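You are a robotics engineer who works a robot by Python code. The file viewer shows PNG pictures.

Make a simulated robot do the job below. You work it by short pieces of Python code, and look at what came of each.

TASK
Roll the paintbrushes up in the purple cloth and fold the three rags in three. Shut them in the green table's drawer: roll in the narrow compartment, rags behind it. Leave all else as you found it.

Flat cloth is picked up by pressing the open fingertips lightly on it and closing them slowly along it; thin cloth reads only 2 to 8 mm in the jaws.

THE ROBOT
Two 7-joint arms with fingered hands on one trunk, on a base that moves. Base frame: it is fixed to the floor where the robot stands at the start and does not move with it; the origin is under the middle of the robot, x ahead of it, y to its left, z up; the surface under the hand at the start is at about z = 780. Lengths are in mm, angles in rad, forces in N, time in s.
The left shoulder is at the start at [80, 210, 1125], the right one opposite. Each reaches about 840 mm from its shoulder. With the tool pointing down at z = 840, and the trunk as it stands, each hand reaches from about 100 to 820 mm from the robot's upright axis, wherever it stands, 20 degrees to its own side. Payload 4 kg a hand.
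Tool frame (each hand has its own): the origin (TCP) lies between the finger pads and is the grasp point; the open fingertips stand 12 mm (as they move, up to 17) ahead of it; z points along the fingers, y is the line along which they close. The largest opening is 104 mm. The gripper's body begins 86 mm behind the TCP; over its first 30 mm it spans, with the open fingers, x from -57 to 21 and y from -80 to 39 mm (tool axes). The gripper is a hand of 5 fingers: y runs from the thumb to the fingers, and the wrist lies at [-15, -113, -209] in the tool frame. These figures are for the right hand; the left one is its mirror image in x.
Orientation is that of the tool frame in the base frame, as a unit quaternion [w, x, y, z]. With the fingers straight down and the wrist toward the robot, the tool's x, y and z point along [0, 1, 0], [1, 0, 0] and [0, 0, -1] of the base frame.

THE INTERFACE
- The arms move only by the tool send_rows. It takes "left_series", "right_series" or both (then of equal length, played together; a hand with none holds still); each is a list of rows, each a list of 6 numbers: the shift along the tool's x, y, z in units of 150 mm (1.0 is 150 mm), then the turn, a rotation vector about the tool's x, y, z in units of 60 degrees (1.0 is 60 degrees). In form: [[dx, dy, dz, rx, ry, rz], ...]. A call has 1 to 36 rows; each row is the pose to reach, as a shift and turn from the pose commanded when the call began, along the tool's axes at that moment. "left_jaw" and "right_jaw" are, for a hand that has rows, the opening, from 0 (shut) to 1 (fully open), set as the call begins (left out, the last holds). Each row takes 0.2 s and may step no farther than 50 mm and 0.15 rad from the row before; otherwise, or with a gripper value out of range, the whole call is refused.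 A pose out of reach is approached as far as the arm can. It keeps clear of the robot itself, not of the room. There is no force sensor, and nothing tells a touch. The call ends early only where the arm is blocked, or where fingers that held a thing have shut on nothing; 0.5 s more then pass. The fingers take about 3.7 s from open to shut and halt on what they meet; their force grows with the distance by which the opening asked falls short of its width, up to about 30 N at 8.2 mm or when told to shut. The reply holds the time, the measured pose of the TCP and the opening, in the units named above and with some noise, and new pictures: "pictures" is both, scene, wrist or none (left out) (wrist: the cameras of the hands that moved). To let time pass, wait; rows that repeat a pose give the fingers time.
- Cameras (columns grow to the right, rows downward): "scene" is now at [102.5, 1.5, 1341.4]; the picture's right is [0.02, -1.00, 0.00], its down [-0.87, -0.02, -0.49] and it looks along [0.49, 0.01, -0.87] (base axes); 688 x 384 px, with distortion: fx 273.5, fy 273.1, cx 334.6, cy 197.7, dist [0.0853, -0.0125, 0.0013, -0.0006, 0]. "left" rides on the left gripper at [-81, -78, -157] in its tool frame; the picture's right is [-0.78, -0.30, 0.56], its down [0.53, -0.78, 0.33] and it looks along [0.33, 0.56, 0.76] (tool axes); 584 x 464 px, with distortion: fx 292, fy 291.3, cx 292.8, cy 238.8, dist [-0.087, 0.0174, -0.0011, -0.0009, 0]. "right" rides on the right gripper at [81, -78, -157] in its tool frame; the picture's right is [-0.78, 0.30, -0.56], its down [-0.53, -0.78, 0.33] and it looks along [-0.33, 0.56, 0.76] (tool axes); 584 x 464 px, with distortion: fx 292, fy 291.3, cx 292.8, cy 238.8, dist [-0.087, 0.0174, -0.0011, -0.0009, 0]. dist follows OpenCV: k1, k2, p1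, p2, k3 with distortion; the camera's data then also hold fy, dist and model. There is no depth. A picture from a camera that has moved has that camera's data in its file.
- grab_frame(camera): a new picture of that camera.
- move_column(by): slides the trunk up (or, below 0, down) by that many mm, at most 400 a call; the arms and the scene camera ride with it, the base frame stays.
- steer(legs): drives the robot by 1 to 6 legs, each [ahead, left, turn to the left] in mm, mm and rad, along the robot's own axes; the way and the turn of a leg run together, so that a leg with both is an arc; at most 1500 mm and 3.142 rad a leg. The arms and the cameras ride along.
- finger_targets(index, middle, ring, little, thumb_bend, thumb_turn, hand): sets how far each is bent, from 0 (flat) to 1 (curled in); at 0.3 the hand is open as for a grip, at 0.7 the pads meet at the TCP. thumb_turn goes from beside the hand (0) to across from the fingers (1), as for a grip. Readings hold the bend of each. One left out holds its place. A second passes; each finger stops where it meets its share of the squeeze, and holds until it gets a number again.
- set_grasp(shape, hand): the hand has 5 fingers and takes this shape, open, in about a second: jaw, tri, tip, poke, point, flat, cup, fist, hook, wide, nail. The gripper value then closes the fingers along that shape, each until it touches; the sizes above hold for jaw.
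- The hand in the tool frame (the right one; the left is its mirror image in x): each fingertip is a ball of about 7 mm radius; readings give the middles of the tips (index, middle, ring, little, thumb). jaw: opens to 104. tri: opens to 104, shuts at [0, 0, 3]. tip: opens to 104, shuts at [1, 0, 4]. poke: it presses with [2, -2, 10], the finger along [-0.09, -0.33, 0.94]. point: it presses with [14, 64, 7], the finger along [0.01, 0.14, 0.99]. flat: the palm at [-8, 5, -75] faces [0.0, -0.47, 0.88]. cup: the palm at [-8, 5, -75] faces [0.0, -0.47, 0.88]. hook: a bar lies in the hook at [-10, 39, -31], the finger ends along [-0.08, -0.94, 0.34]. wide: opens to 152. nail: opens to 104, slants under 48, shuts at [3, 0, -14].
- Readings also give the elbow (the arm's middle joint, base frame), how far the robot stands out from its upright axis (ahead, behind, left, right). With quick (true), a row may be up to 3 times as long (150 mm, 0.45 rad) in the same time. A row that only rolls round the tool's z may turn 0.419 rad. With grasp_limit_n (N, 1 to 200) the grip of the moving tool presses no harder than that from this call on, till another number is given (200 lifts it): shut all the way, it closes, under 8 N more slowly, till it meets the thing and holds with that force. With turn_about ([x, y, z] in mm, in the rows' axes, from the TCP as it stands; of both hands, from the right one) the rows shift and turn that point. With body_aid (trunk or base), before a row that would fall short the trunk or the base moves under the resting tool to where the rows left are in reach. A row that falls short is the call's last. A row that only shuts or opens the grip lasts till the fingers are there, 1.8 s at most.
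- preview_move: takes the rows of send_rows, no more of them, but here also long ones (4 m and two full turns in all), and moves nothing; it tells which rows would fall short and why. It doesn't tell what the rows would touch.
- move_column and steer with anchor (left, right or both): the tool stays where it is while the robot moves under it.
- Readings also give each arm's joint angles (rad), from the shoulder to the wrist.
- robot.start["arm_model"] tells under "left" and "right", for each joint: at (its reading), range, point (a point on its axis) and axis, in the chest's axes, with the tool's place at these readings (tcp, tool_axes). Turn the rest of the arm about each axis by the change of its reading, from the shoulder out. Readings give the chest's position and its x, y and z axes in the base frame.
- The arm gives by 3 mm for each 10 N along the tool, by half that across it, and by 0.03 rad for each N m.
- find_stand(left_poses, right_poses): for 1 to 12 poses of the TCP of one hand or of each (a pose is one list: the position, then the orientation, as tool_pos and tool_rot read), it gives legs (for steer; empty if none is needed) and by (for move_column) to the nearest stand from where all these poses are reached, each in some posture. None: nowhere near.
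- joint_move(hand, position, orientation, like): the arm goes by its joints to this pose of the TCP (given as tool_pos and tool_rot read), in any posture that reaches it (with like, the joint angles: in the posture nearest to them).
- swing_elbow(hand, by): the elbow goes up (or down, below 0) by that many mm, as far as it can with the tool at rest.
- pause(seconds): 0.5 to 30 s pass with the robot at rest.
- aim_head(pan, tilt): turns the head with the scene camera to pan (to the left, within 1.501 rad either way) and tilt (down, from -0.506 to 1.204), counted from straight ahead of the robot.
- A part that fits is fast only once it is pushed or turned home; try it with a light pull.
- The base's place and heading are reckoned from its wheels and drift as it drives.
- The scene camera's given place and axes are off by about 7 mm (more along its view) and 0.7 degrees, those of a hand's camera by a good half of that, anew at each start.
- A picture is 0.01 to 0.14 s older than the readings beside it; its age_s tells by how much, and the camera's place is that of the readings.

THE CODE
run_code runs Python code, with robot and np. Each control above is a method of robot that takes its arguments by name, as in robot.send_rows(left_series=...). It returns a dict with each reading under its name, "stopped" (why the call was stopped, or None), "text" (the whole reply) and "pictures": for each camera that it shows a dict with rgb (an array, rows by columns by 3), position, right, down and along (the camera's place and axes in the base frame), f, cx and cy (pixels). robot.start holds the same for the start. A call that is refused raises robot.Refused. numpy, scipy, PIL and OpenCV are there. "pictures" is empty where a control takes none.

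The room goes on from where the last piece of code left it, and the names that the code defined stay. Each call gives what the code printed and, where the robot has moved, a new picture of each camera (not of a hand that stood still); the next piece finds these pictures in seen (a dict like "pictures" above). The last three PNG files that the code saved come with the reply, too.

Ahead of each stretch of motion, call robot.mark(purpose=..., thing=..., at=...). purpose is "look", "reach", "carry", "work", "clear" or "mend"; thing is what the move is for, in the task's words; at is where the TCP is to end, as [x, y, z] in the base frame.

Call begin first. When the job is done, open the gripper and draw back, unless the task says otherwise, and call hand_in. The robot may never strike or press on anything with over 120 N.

Request:
begin()

```text
The code runs in /workdir/runs/start0.
time: 0.0
left_tool_pos: [367.3, 219.5, 848.7]
left_tool_rot: [-0.002, 0.707, 0.707, 0.001]
left_opening: 103.7
left_shape: jaw
left_bend: [0.3, 0.3, 0.3, 0.3, 0.3, 0.97]
left_fingertips: [[-6.5, 58.3, 2.6], [11.3, 58.9, 3.7], [27.8, 60.1, -0.1], [43.7, 57.1, -19.0], [0.0, -58.0, 2.5]]
left_joint angles: [-0.023, 0.017, 0.161, 2.381, 0.079, -1.756, -0.099]
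left_elbow: [65.0, 207.0, 825.0]
right_tool_pos: [541.5, -179.7, 877.7]
right_tool_rot: [-0.001, 0.707, 0.707, -0.001]
right_opening: 103.7
right_shape: jaw
right_bend: [0.3, 0.3, 0.3, 0.3, 0.3, 0.97]
right_fingertips: [[6.5, 58.5, 2.8], [-10.4, 59.3, 4.2], [-28.2, 58.8, 0.5], [-43.6, 57.0, -18.7], [0.3, -59.4, 2.0]]
right_joint angles: [-0.065, 0.579, 0.026, 1.772, -0.037, -1.705, 0.021]
right_elbow: [227.0, -200.0, 863.0]
trunk travel left (down, up): [-500.0, 340.0]
robot x, y, heading: [1.6, 1.3, 0.001]
stands out: [620.0, 270.0, 280.0, 280.0]
chest position: [2.2, 0.1, 1124.9]
chest axes: [[1.0, 0.0, -0.002], [0.0, 1.0, -0.0001], [0.002, 0.0001, 1.0]]
head pan, tilt: [0.019, 1.058]
at 0 s; pictures: scene, right, left
```

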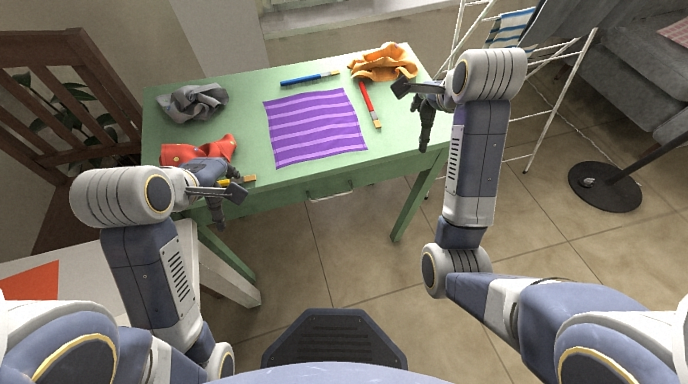

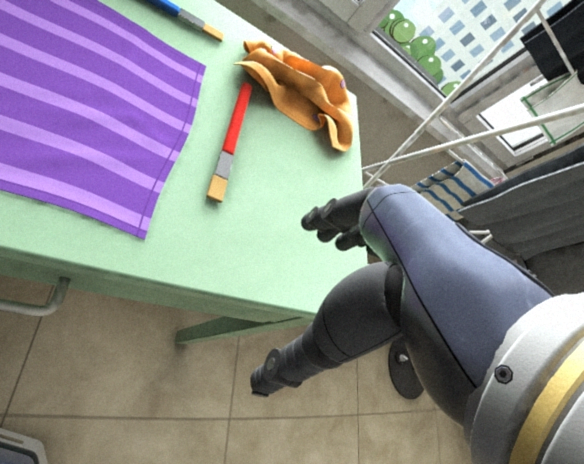

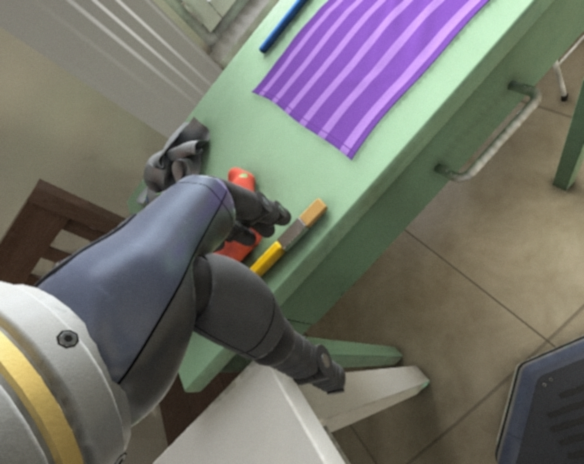

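```python
import numpy as np, cv2, json
from PIL import Image
S=robot.start
print(S.keys())
for k,p in S['pictures'].items():
    print(k,{a:(b if a!='rgb' else b.shape) for a,b in p.items()})
print(S['arm_model'])
def save(p,name,scale=2,crop=None):
    im=p['rgb'] if isinstance(p,dict) else p
    if crop: im=im[crop[1]:crop[3],crop[0]:crop[2]]
    im=cv2.resize(np.ascontiguousarray(im),None,fx=scale,fy=scale,interpolation=cv2.INTER_CUBIC)
    Image.fromarray(im).save(name)
save(S['pictures']['scene'],'a.png',4,(120,20,480,260))
print([m for m in dir(robot) if not m.startswith('_')])
```

```text
dict_keys(['stopped', 'text', 'time', 'left_tool_pos', 'left_tool_rot', 'left_opening', 'left_shape', 'left_bend', 'left_fingertips', 'left_joint angles', 'left_elbow', 'right_tool_pos', 'right_tool_rot', 'right_opening', 'right_shape', 'right_bend', 'right_fingertips', 'right_joint angles', 'right_elbow', 'trunk travel left (down, up)', 'robot x, y, heading', 'stands out', 'chest position', 'chest axes', 'head pan, tilt', 'pictures', 'arm_model'])
scene {'position': array([ 102.5,    1.5, 1341.4]), 'right': array([ 1.950e-02, -9.998e-01,  1.000e-04]), 'down': array([-0.8724, -0.0171, -0.4886]), 'along': array([ 0.4885,  0.0095, -0.8725]), 'f': 273.5, 'cx': 334.6, 'cy': 197.7, 'fy': 273.1, 'dist': array([ 0.0853, -0.0125,  0.0013, -0.0006,  0.    ]), 'model': 'radial', 'age_s': 0.042, 'rgb': (384, 688, 3)}
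right {'position': array([ 463.3,  -97.6, 1035.4]), 'right': array([ 0.2974, -0.7753,  0.5572]), 'down': array([-0.7767, -0.5359, -0.3309]), 'along': array([ 0.5552, -0.3343, -0.7616]), 'f': 292.0, 'cx': 292.8, 'cy': 238.8, 'fy': 291.3, 'dist': array([-0.087 ,  0.0174, -0.0011, -0.0009,  0.    ]), 'model': 'radial', 'age_s': 0.032, 'rgb': (464, 584, 3)}
left {'position': array([ 290.7,  137.4, 1005.4]), 'right': array([-0.2965, -0.7751, -0.5581]), 'down': array([-0.7778,  0.535 , -0.3298]), 'along': array([ 0.5543,  0.3363, -0.7614]), 'f': 292.0, 'cx': 292.8, 'cy': 238.8, 'fy': 291.3, 'dist': array([-0.087 ,  0.0174, -0.0011, -0.0009,  0.    ]), 'model': 'radial', 'age_s': 0.036, 'rgb': (464, 584, 3)}
{'left': {'at': [-0.02269, 0.01728, 0.16074, 2.37993, 0.07924, -1.75493, -0.09983], 'range': [[-1.8675, 1.8675], [-1.15192, 2.16421], [-2.56563, 2.56563], [0.03491, 2.56563], [-2.86234, 2.86234], [-2.00713, 2.00713], [-3.00197, 3.00197]], 'point': [[77.6, 209.9, 70.3], [77.8, 209.9, 0.3], [79.5, 209.9, -89.7], [63.8, 207.1, -300.1], [113.4, 214.2, -215.8], [250.0, 233.6, -65.5], [292.2, 233.8, -121.3]], 'axis': [[-0.002, -0.0001, 1.0], [-0.0226, -0.9997, -0.0001], [-0.0193, 0.0003, 0.9998], [0.1376, -0.9905, 0.003], [-0.6695, -0.0952, -0.7367], [0.0794, -0.9952, 0.0565], [-0.6035, -0.0029, 0.7974]], 'slides': [False, False, False, False, False, False, False], 'tcp': [363.9, 219.4, -274.6], 'tool_axes': [[0.0001, 1.0, 0.0036], [1.0, -0.0001, 0.0021], [0.0021, 0.0036, -1.0]]}, 'right': {'at': [-0.0637, 0.57875, 0.02566, 1.77221, -0.03683, -1.70466, 0.02042], 'range': [[-1.8675, 1.8675], [-1.15192, 2.16421], [-2.56563, 2.56563], [0.03491, 2.56563], [-2.86234, 2.86234], [-2.00713, 2.00713], [-3.00197, 3.00197]], 'point': [[77.6, -210.1, 70.2], [77.8, -210.1, 0.2], [127.0, -207.0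, -75.0], [225.3, -200.2, -261.6], [279.3, -199.0, -179.7], [424.0, -194.9, -36.0], [466.3, -194.9, -91.8]], 'axis': [[0.002, 0.0001, -1.0], [0.0637, -0.998, 0.0], [0.5475, 0.0349, -0.8361], [0.0423, -0.999, -0.014], [0.7093, 0.0201, 0.7046], [0.0164, -0.9998, 0.0121], [0.6038, 0.0003, -0.7971]], 'slides': [False, False, False, False, False, False, False], 'tcp': [538.0, -179.9, -244.9], 'tool_axes': [[0.0, 1.0, 0.0003], [1.0, 0.0, 0.0025], [0.0025, 0.0003, -1.0]]}}
['Refused', 'start']
at 0 s; pictures: a.png
```

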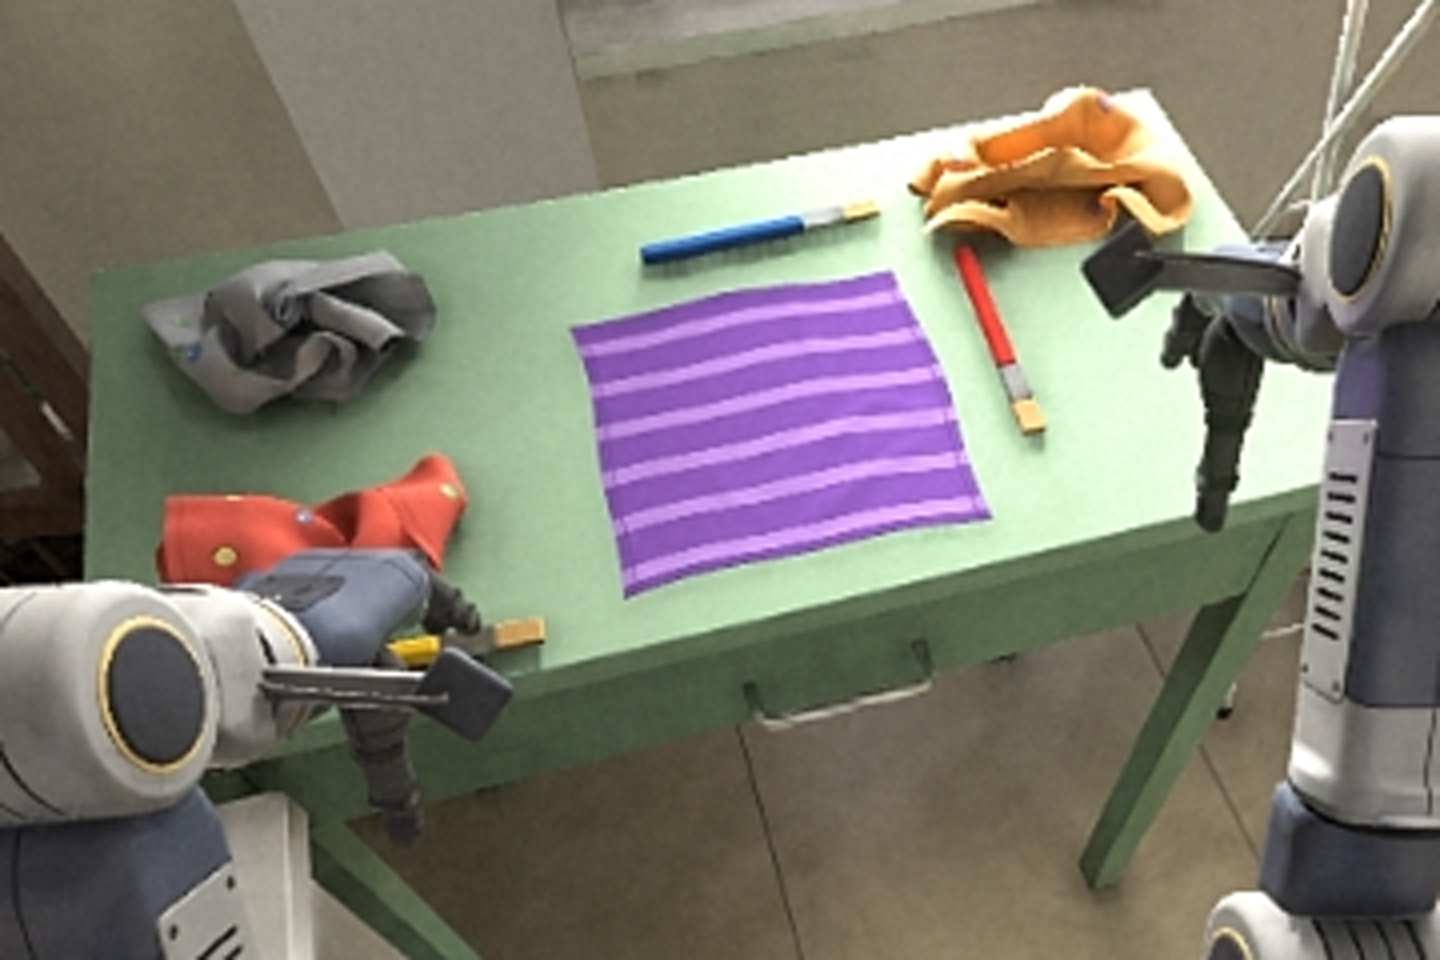

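```python
from scipy.spatial.transform import Rotation as Rot, Slerp
np.set_printoptions(precision=1,suppress=True,linewidth=150)
def KD(p): return np.array([[p['f'],0,p['cx']],[0,p.get('fy',p['f']),p['cy']],[0,0,1.]]), np.array(p.get('dist',np.zeros(5)),float)
def CR(p): return np.array([p['right'],p['down'],p['along']],float)
def ray(p,uv):
    K,D=KD(p); uv=np.array(uv,float).reshape(-1,1,2)
    n=cv2.undistortPointsIter(uv,K,D,None,None,(cv2.TERM_CRITERIA_COUNT|cv2.TERM_CRITERIA_EPS,50,1e-9)).reshape(-1,2)
    d=np.c_[n,np.ones(len(n))]@CR(p)
    return d/np.linalg.norm(d,axis=1)[:,None]
def onz(p,uv,z):
    d=ray(p,uv); o=np.array(p['position'])
    r=o+d*((z-o[2])/d[:,2])[:,None]
    return r[0] if np.ndim(uv)==1 else r
def proj(p,P):
    P=np.array(P,float); one=P.ndim==1; P=P.reshape(-1,3)
    c=(P-p['position'])@CR(p).T
    K,D=KD(p); x=c[:,0]/c[:,2]; y=c[:,1]/c[:,2]; r2=x*x+y*y
    k=1+D[0]*r2+D[1]*r2**2+D[4]*r2**3
    xd=x*k+2*D[2]*x*y+D[3]*(r2+2*x*x); yd=y*k+D[2]*(r2+2*y*y)+2*D[3]*x*y
    uv=np.c_[K[0,0]*xd+K[0,2],K[1,1]*yd+K[1,2]]
    uv[(c[:,2]<1)|(r2>3.2)]=-1e4
    return uv[0] if one else uv
def tri(*obs):
    A=np.zeros((3,3));b=np.zeros(3); L=[]
    for p,uv in obs:
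        d=ray(p,uv)[0]; M=np.eye(3)-np.outer(d,d); A+=M; b+=M@p['position']; L.append((M,p['position']))
    X=np.linalg.solve(A,b)
    return X,[round(float(np.linalg.norm(M@(X-o))),1) for M,o in L]
P0=S['pictures']
sc=P0['scene']
def c4(u,v): return (120+(u+.5)/4-.5,20+(v+.5)/4-.5)
pts={'cloth FL':(570,328),'cloth FR':(892,270),'cloth NR':(992,518),'cloth NL':(625,599),'tab FL':(93,270),'tab FR':(1148,90)}
for k,v in pts.items(): print(k,onz(sc,c4(*v),780))
print('NR',tri((sc,c4(992,518)),(P0['right'],(145,239))))
print('FR',tri((sc,c4(892,270)),(P0['right'],(206,66))))
print('NL',tri((sc,c4(625,599)),(P0['left'],(352,159))))
print('FL',tri((sc,c4(570,328)),(P0['left'],(253,92))))
save(P0['right'],'b.png',2);save(P0['left'],'c.png',2);save(P0['scene'],'a.png',2)
```

```text
cloth FL [730.1 222.2 780. ]
cloth FR [797.6  -9.1 780. ]
cloth NR [563.7 -75.5 780. ]
cloth NL [494.8 155.1 780. ]
tab FL [771.2 564.9 780. ]
tab FR [1014.4 -219.9  780. ]
NR (array([562.9, -78.5, 778.7]), [3.3, 3.3])
FR (array([820.4,  -9.3, 760. ]), [1.2, 1.2])
NL (array([474.6, 146.4, 805.1]), [2.6, 2.6])
FL (array([721. , 214.6, 785.7]), [4.9, 4.9])
at 0 s; pictures: b.png, c.png, a.png
```

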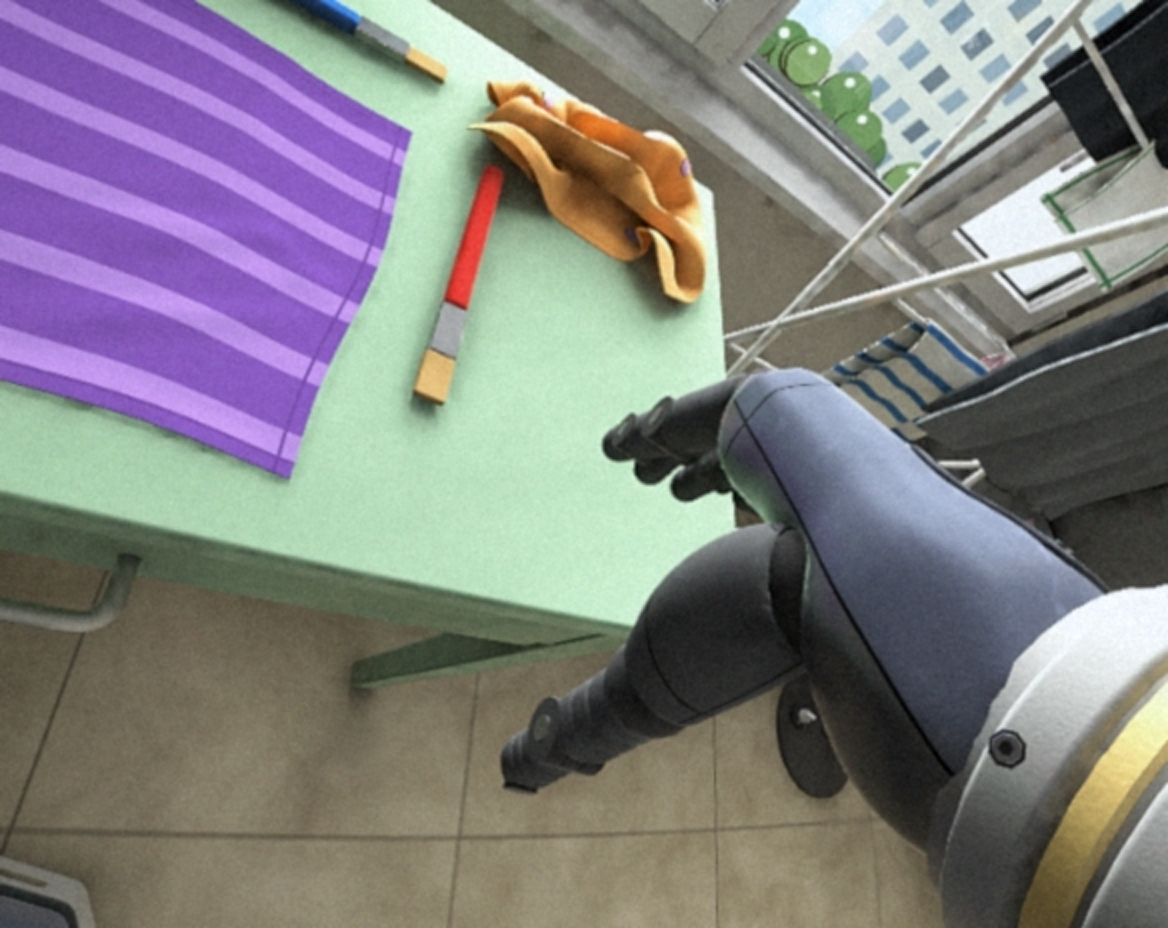

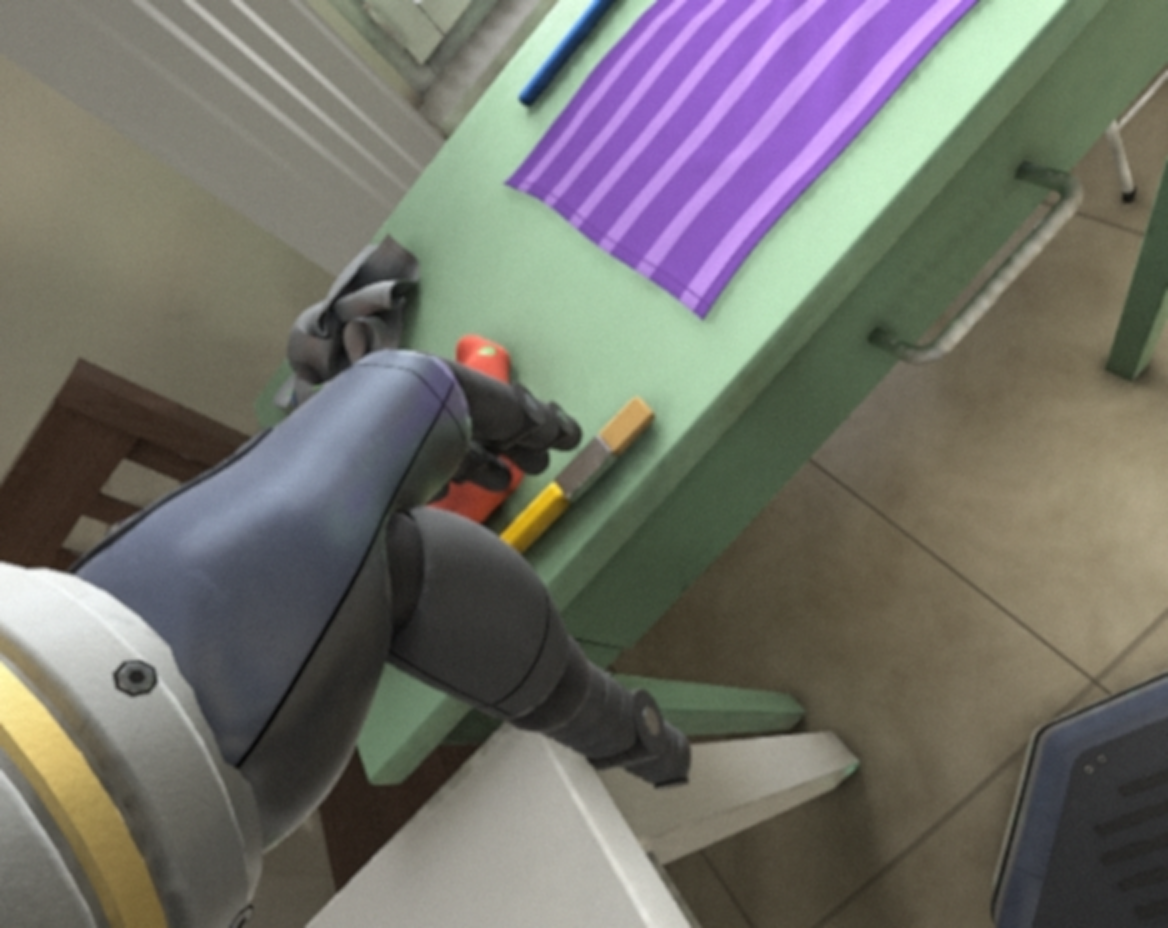

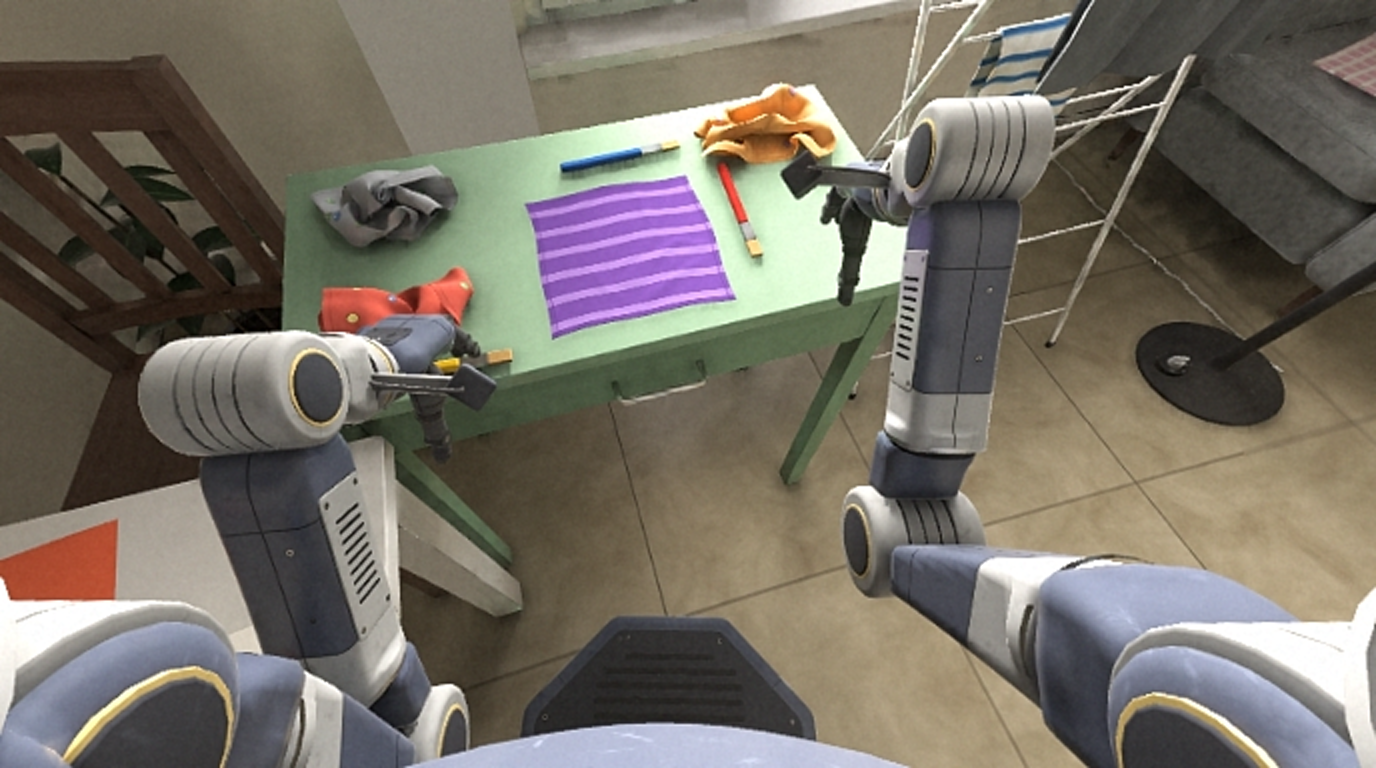

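```python
TH=np.radians(16.6)
def Rz(a): return np.array([[np.cos(a),-np.sin(a),0],[np.sin(a),np.cos(a),0],[0,0,1.]])
RT=Rz(TH)
def T2B(p): return np.array(p,float)@RT.T
def B2T(p): return np.array(p,float)@RT
def topview(p,z=780,xr=(380,980),yr=(-560,420),s=1.4,grid=50,name=None,marks=()):
    H=int((xr[1]-xr[0])*s);W=int((yr[1]-yr[0])*s)
    X,Y=np.meshgrid(xr[1]-(np.arange(H)+.5)/s,yr[1]-(np.arange(W)+.5)/s,indexing='ij')
    uv=proj(p,T2B(np.c_[X.ravel(),Y.ravel(),np.full(X.size,z)])).astype(np.float32)
    im=cv2.remap(np.ascontiguousarray(p['rgb']),uv[:,0].reshape(H,W),uv[:,1].reshape(H,W),cv2.INTER_CUBIC)
    if grid:
        ov=im.copy()
        for x in range(int(np.ceil(xr[0]/grid))*grid,int(xr[1])+1,grid):
            r=int((xr[1]-x)*s); cv2.line(ov,(0,r),(W,r),(255,255,255),1)
        for y in range(int(np.ceil(yr[0]/grid))*grid,int(yr[1])+1,grid):
            c=int((yr[1]-y)*s); cv2.line(ov,(c,0),(c,H),(255,255,255),1)
        im=cv2.addWeighted(im,.72,ov,.28,0)
        for x in range(int(np.ceil(xr[0]/grid))*grid,int(xr[1])+1,grid):
            r=int((xr[1]-x)*s); cv2.putText(im,str(x),(2,r-2),0,.45,(255,255,0),1,cv2.LINE_AA)
        for y in range(int(np.ceil(yr[0]/grid))*grid,int(yr[1])+1,grid):
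            c=int((yr[1]-y)*s); cv2.putText(im,str(y),(c+2,H-4),0,.45,(255,255,0),1,cv2.LINE_AA)
    for m in marks:
        cv2.drawMarker(im,(int((yr[1]-m[1])*s),int((xr[1]-m[0])*s)),(0,255,255),cv2.MARKER_CROSS,10,1)
    if name: Image.fromarray(im).save(name)
    return im
_=topview(P0['scene'],name='a.png');_=topview(P0['right'],name='b.png');_=topview(P0['left'],name='c.png')
```

```text
at 0 s; pictures: a.png, b.png, c.png
```

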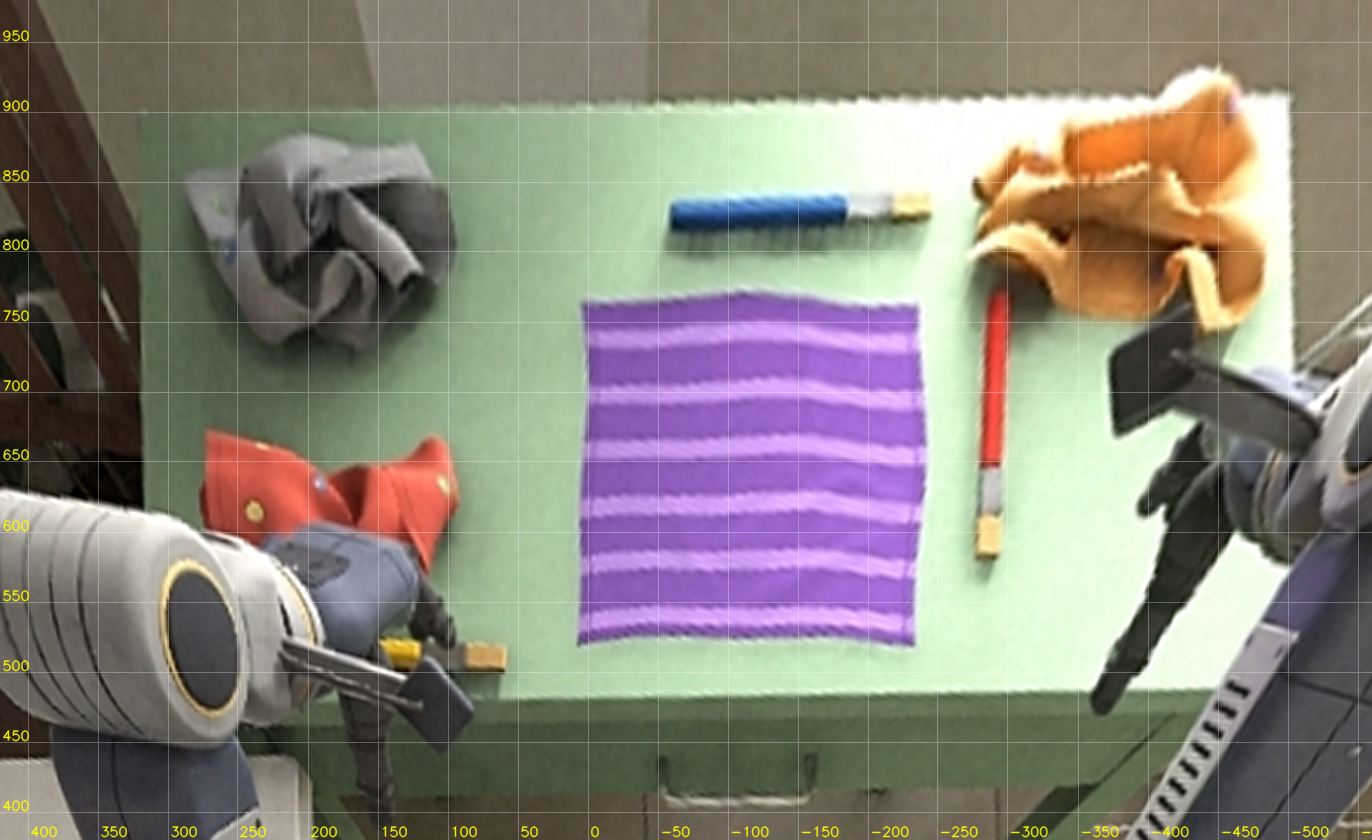

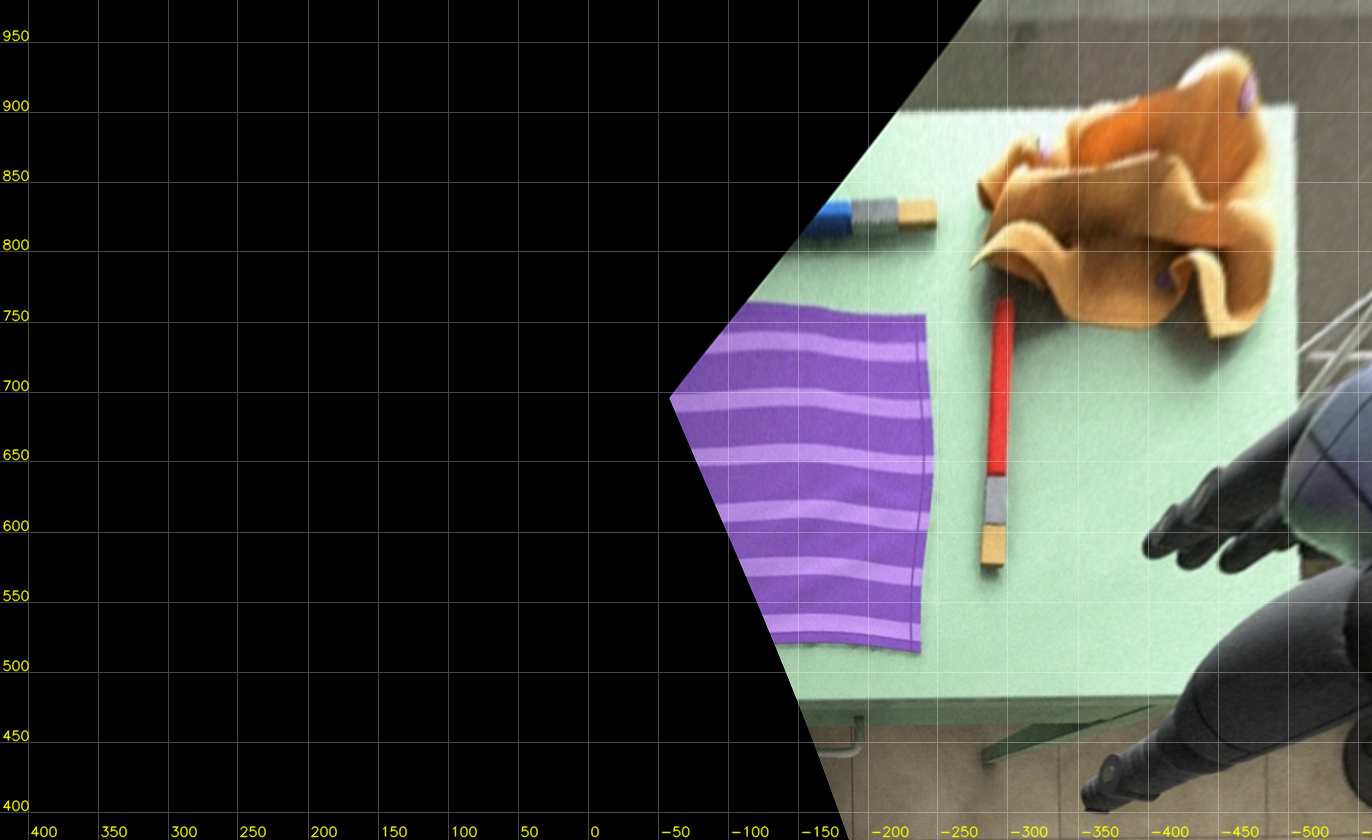

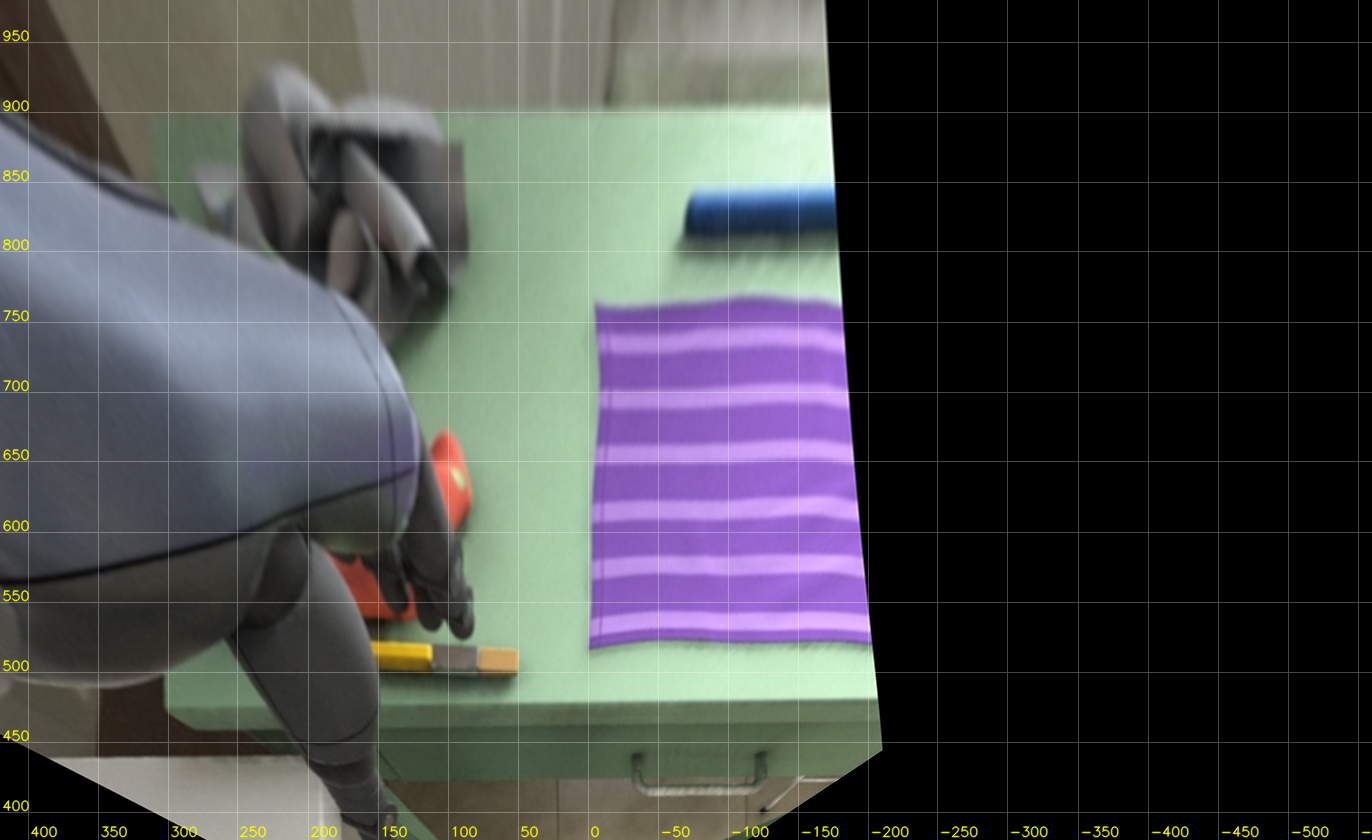

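```python
L0=P0['left'];R0=P0['right']
def h(u,v): return ((u+.5)/2-.5,(v+.5)/2-.5)
print('white foot',B2T(onz(sc,h(522,605),0)),B2T(onz(L0,h(858,765),0)))
print('green foot L',B2T(onz(sc,h(510,560),0)),B2T(onz(L0,h(803,712),0)))
print('green foot R',B2T(onz(sc,h(792,484),0)),B2T(onz(L0,h(1135,380),0)),B2T(onz(R0,h(352,680),0)))
print('base front',onz(sc,h(670,617),200),onz(sc,h(670,617),300),onz(sc,h(670,617),100))
X,e=tri((sc,h(385,436)),(L0,h(510,722)));print('white corner',B2T(X),e)
X,e=tri((sc,c4(752,687)),(L0,h(878,337)));print('handle root L',B2T(X),e)
X,e=tri((sc,c4(920,645)),(L0,h(1025,172)),(R0,h(130,557)));print('handle root R',B2T(X),e)
X,e=tri((sc,c4(928,683)),(L0,h(1073,190)),(R0,h(105,617)));print('handle bend R',B2T(X),e)
X,e=tri((sc,c4(770,724)),(L0,h(925,355)));print('handle bend L',B2T(X),e)
print('rack feet',B2T(onz(sc,h(1048,346),0)),B2T(onz(sc,h(852,398),0)),'lamp',B2T(onz(sc,h(1138,360),0)))
print('robot in T',B2T([0,0,0]))
save(sc,'a.png',5,(150,170,460,320))
```

```text
white foot [385.5 241.8   0. ] [382.1 234.2   0. ]
green foot L [492.9 256.3   0. ] [489.1 244.2  -0. ]
green foot R [ 489.3 -461.4    0. ] [ 492.4 -456.6   -0. ] [ 501.6 -452.8    0. ]
base front [252.8   3.7 200. ] [239.6   3.5 300. ] [265.9   3.9 100. ]
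white corner [444.1 210.1 768.3] [0.2, 0.2]
handle root L [470.9 -57.2 719.5] [0.7, 0.7]
handle root R [ 483.4 -181.6  700.9] [3.7, 2.2, 2.1]
handle bend R [ 454.7 -179.7  699.2] [4.9, 2.2, 3.0]
handle bend L [446.6 -63.1 711.9] [0.9, 0.9]
rack feet [  692.7 -1314.6     0. ] [ 681.  -715.3    0. ] lamp [  587.2 -1512.2    -0. ]
robot in T [0. 0. 0.]
at 0 s; pictures: a.png
```

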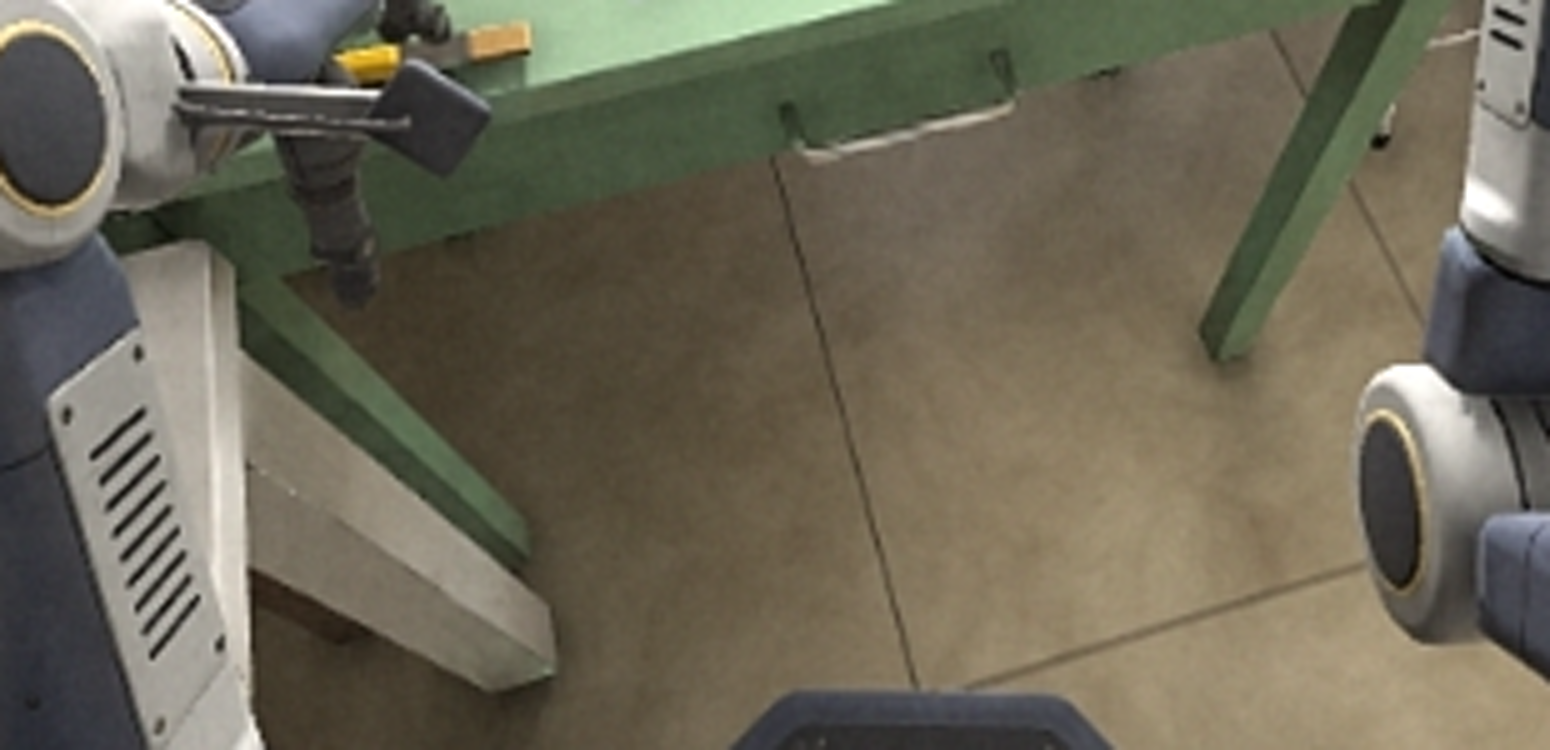

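```python
LAST=dict(S)
def show(r,keys=('time','stopped','left_tool_pos','right_tool_pos','left_opening','right_opening','robot x, y, heading','chest position')):
    for k in keys:
        if k in r: print(k,r[k],end=' | ')
    print()
robot.mark(purpose='reach',thing='paintbrushes on the green table',at=[727,-70,978])
r=robot.move_column(by=100); show(r)
r=robot.steer(legs=[[184,-80,0.297]]); show(r); print(r['text'])
LAST=r
```

```text
time 1.8 | stopped None | left_tool_pos [367.1, 219.8, 947.9] | right_tool_pos [541.7, -179.6, 976.6] | left_opening 103.7 | right_opening 103.7 | robot x, y, heading [1.6, 1.3, 0.001] | chest position [2.4, 0.1, 1224.8] | 
time 4.0 | stopped None | left_tool_pos [480.4, 265.8, 948.8] | right_tool_pos [764.4, -64.3, 977.7] | left_opening 103.7 | right_opening 103.7 | robot x, y, heading [192.0, -52.5, 0.3] | chest position [196.3, -51.3, 1224.8] | 
time: 4.0
left_tool_pos: [480.4, 265.8, 948.8]
left_tool_rot: [-0.002, 0.594, 0.804, 0.0]
left_opening: 103.7
left_shape: jaw
left_bend: [0.3, 0.3, 0.3, 0.3, 0.3, 0.97]
left_fingertips: [[-6.5, 58.3, 2.6], [11.3, 58.9, 3.7], [27.8, 60.1, -0.1], [43.7, 57.1, -19.0], [0.0, -58.0, 2.5]]
left_joint angles: [-0.047, 0.019, 0.183, 2.381, 0.079, -1.758, -0.099]
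left_elbow: [196.0, 165.0, 925.0]
right_tool_pos: [764.4, -64.3, 977.7]
right_tool_rot: [-0.001, 0.594, 0.804, -0.001]
right_opening: 103.7
right_shape: jaw
right_bend: [0.3, 0.3, 0.3, 0.3, 0.3, 0.97]
right_fingertips: [[6.5, 58.5, 2.8], [-10.4, 59.3, 4.2], [-28.2, 58.8, 0.5], [-43.6, 57.0, -18.7], [0.3, -59.4, 2.0]]
right_joint angles: [-0.065, 0.579, 0.026, 1.773, -0.037, -1.705, 0.021]
right_elbow: [470.0, -176.0, 963.0]
trunk travel left (down, up): [-600.0, 240.0]
robot x, y, heading: [192.0, -52.5, 0.3]
stands out: [620.0, 270.0, 280.0, 280.0]
chest position: [196.3, -51.3, 1224.8]
chest axes: [[0.9556, 0.2946, -0.002], [-0.2946, 0.9556, 0.0], [0.0019, 0.0006, 1.0]]
head pan, tilt: [0.019, 1.058]
at 4 s; pictures: scene, right, left
```

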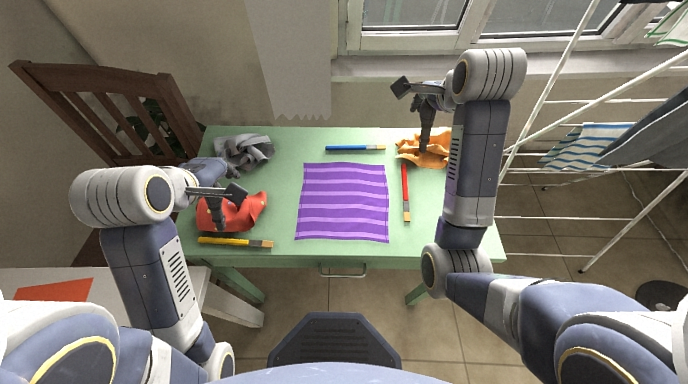

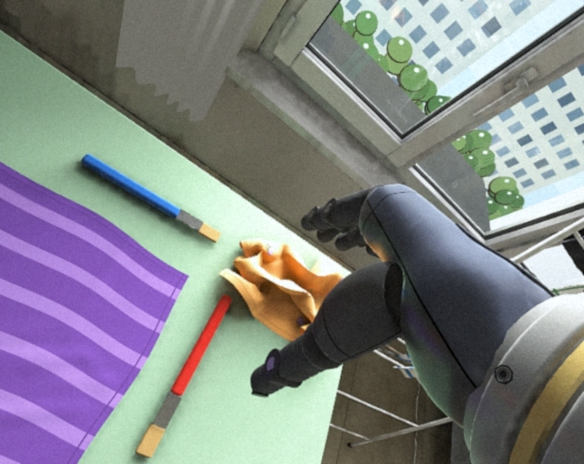

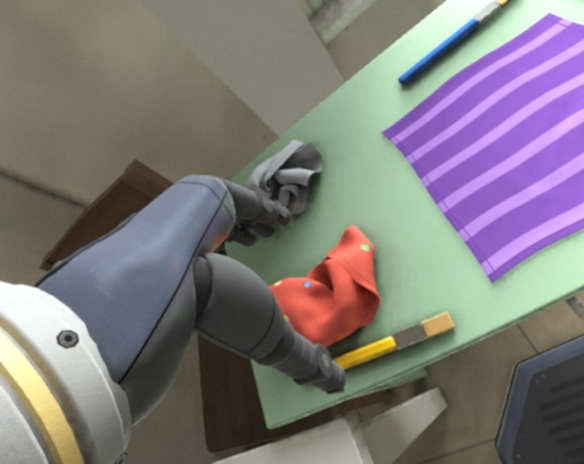

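```python
P1={k:robot.grab_frame(camera=k)['pictures'][k] for k in ('scene','left','right')}
TH=np.radians(17.0); RT=Rz(TH)
for k,n in zip(('scene','right','left'),'abc'): _=topview(P1[k],name=n+'.png')
g=robot.grab_frame(camera='scene'); print(g.keys()); print(g['text'])
```

```text
dict_keys(['stopped', 'text', 'taken', 'pictures'])
taken
at 4 s; pictures: a.png, b.png, c.png
```

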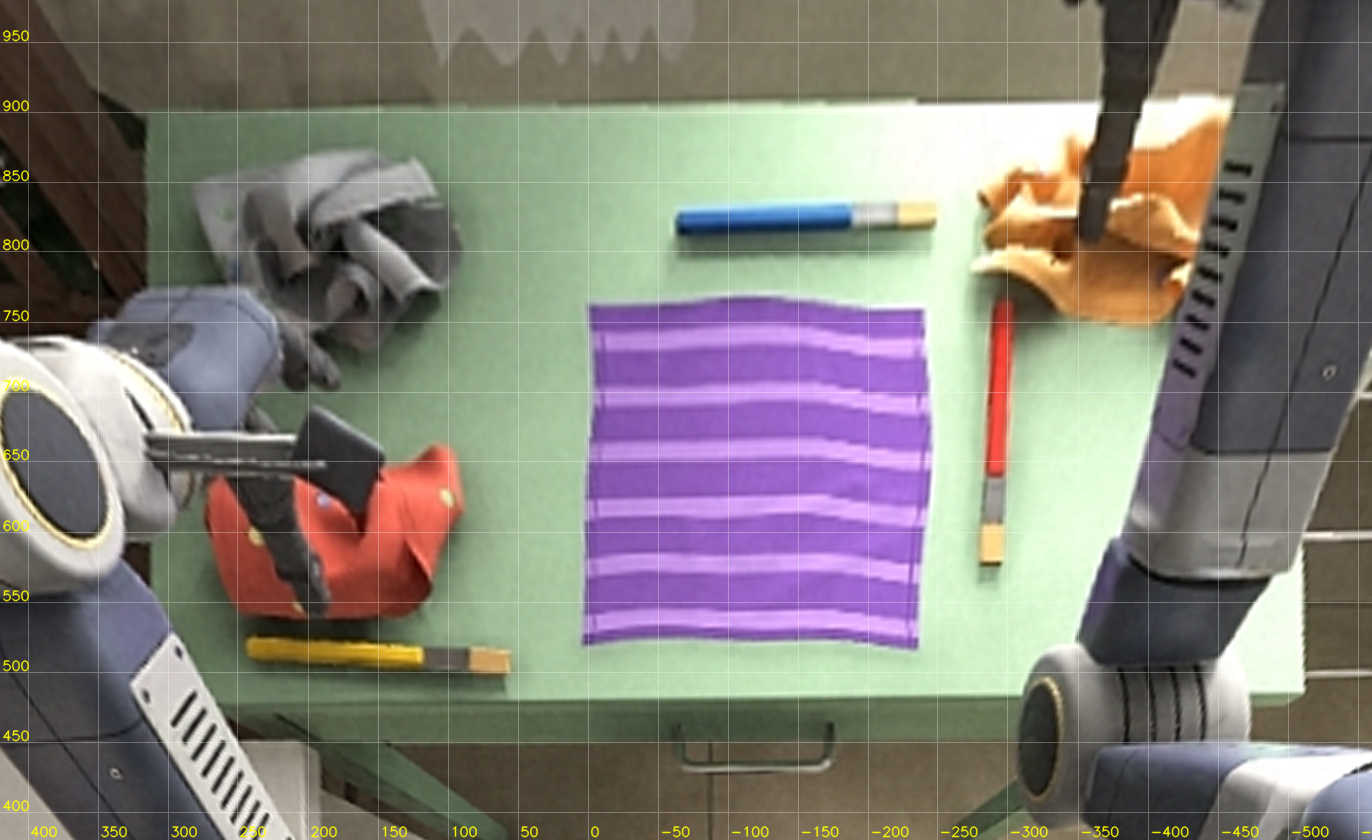

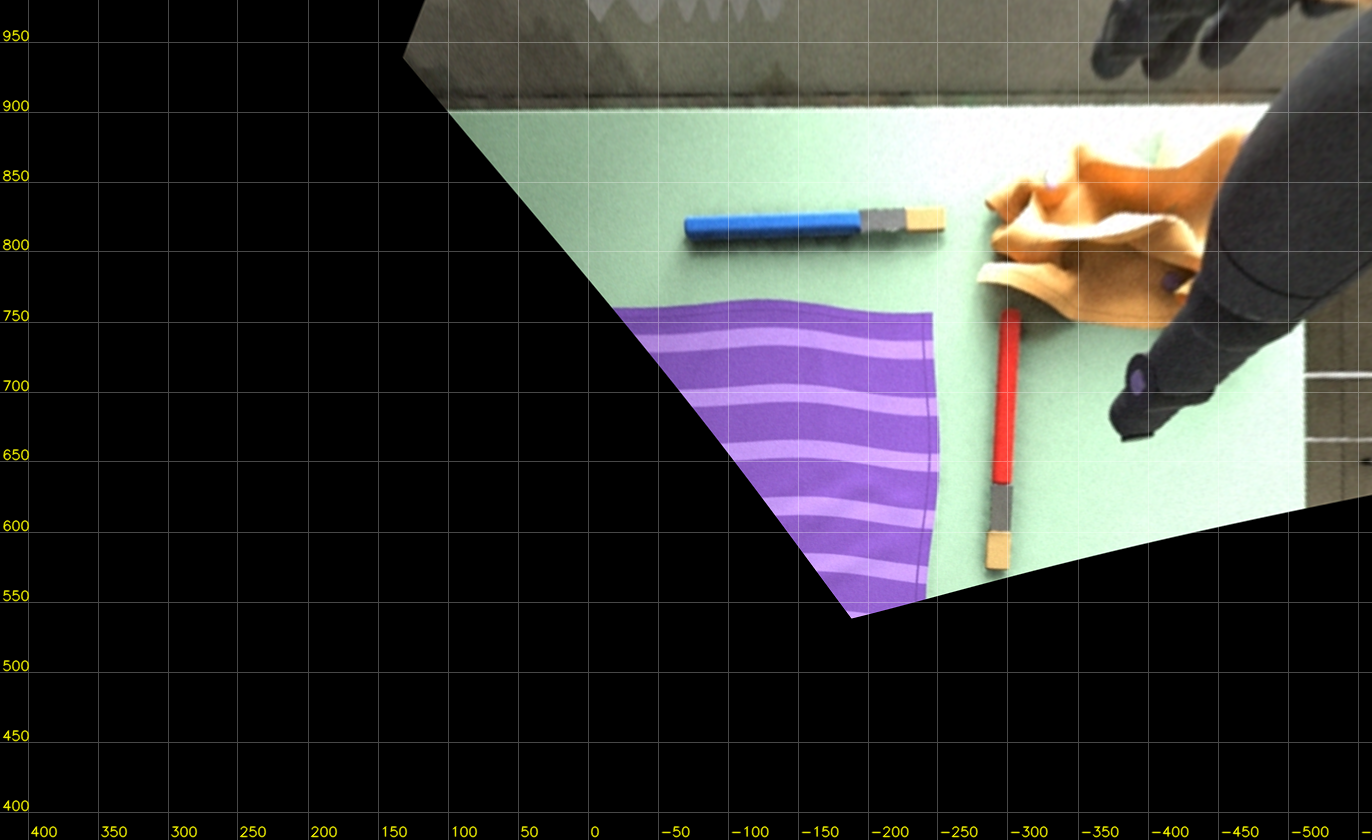

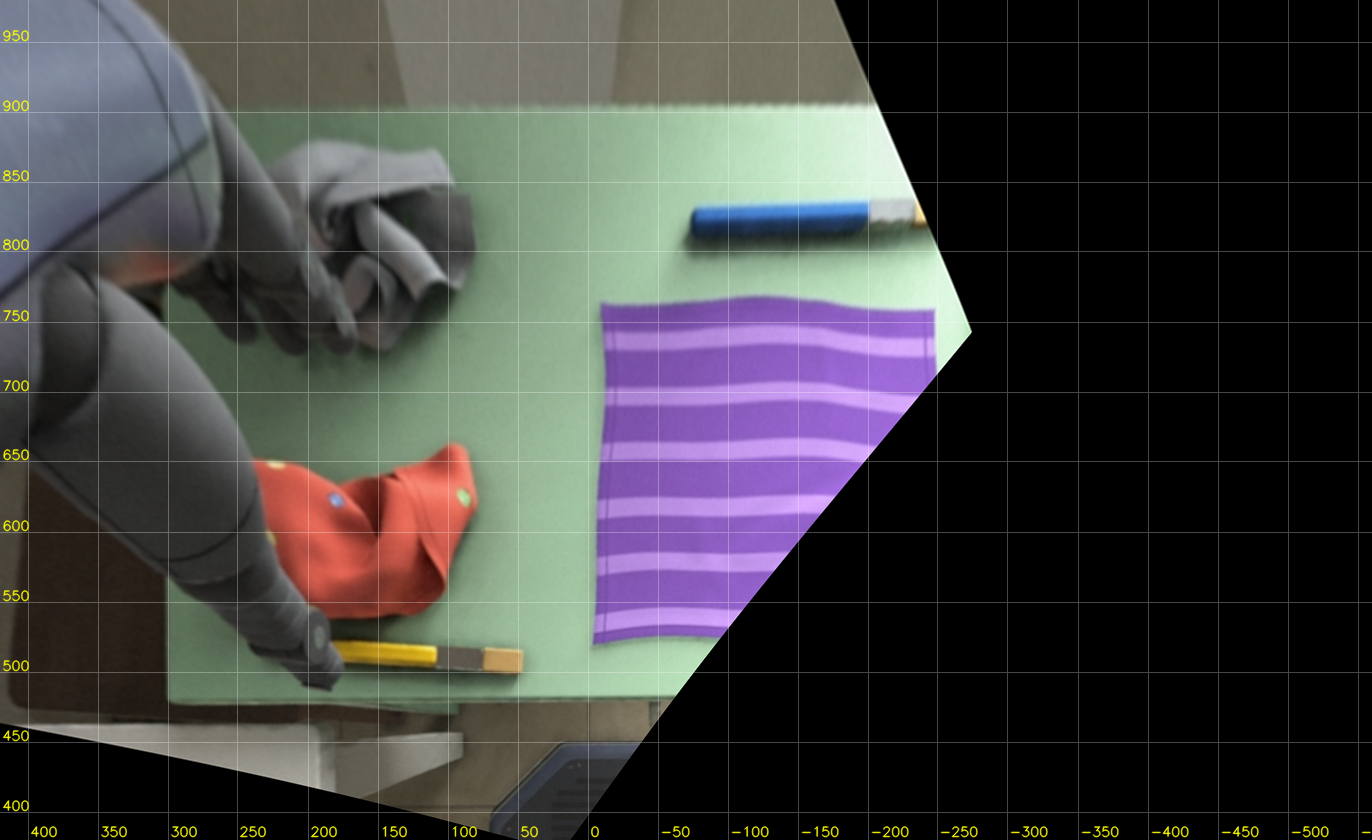

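```python
def avg(cam,n=4):
    ps=[robot.grab_frame(camera=cam)['pictures'][cam] for _ in range(n)]
    p=dict(ps[-1]); p['rgb']=np.mean([q['rgb'].astype(np.float32) for q in ps],0).round().astype(np.uint8)
    for k in ('position','right','down','along'): p[k]=np.mean([q[k] for q in ps],0)
    return p
P1={k:avg(k) for k in ('scene','left','right')}
save(P1['right'],'a.png',4,(60,130,360,464))
_=topview(P1['right'],z=790,xr=(540,860),yr=(-340,-40),s=3.5,grid=20,name='b.png')
_=topview(P1['left'],z=790,xr=(470,680),yr=(-60,300),s=3.5,grid=20,name='c.png')
```

```text
at 4 s; pictures: a.png, b.png, c.png
```

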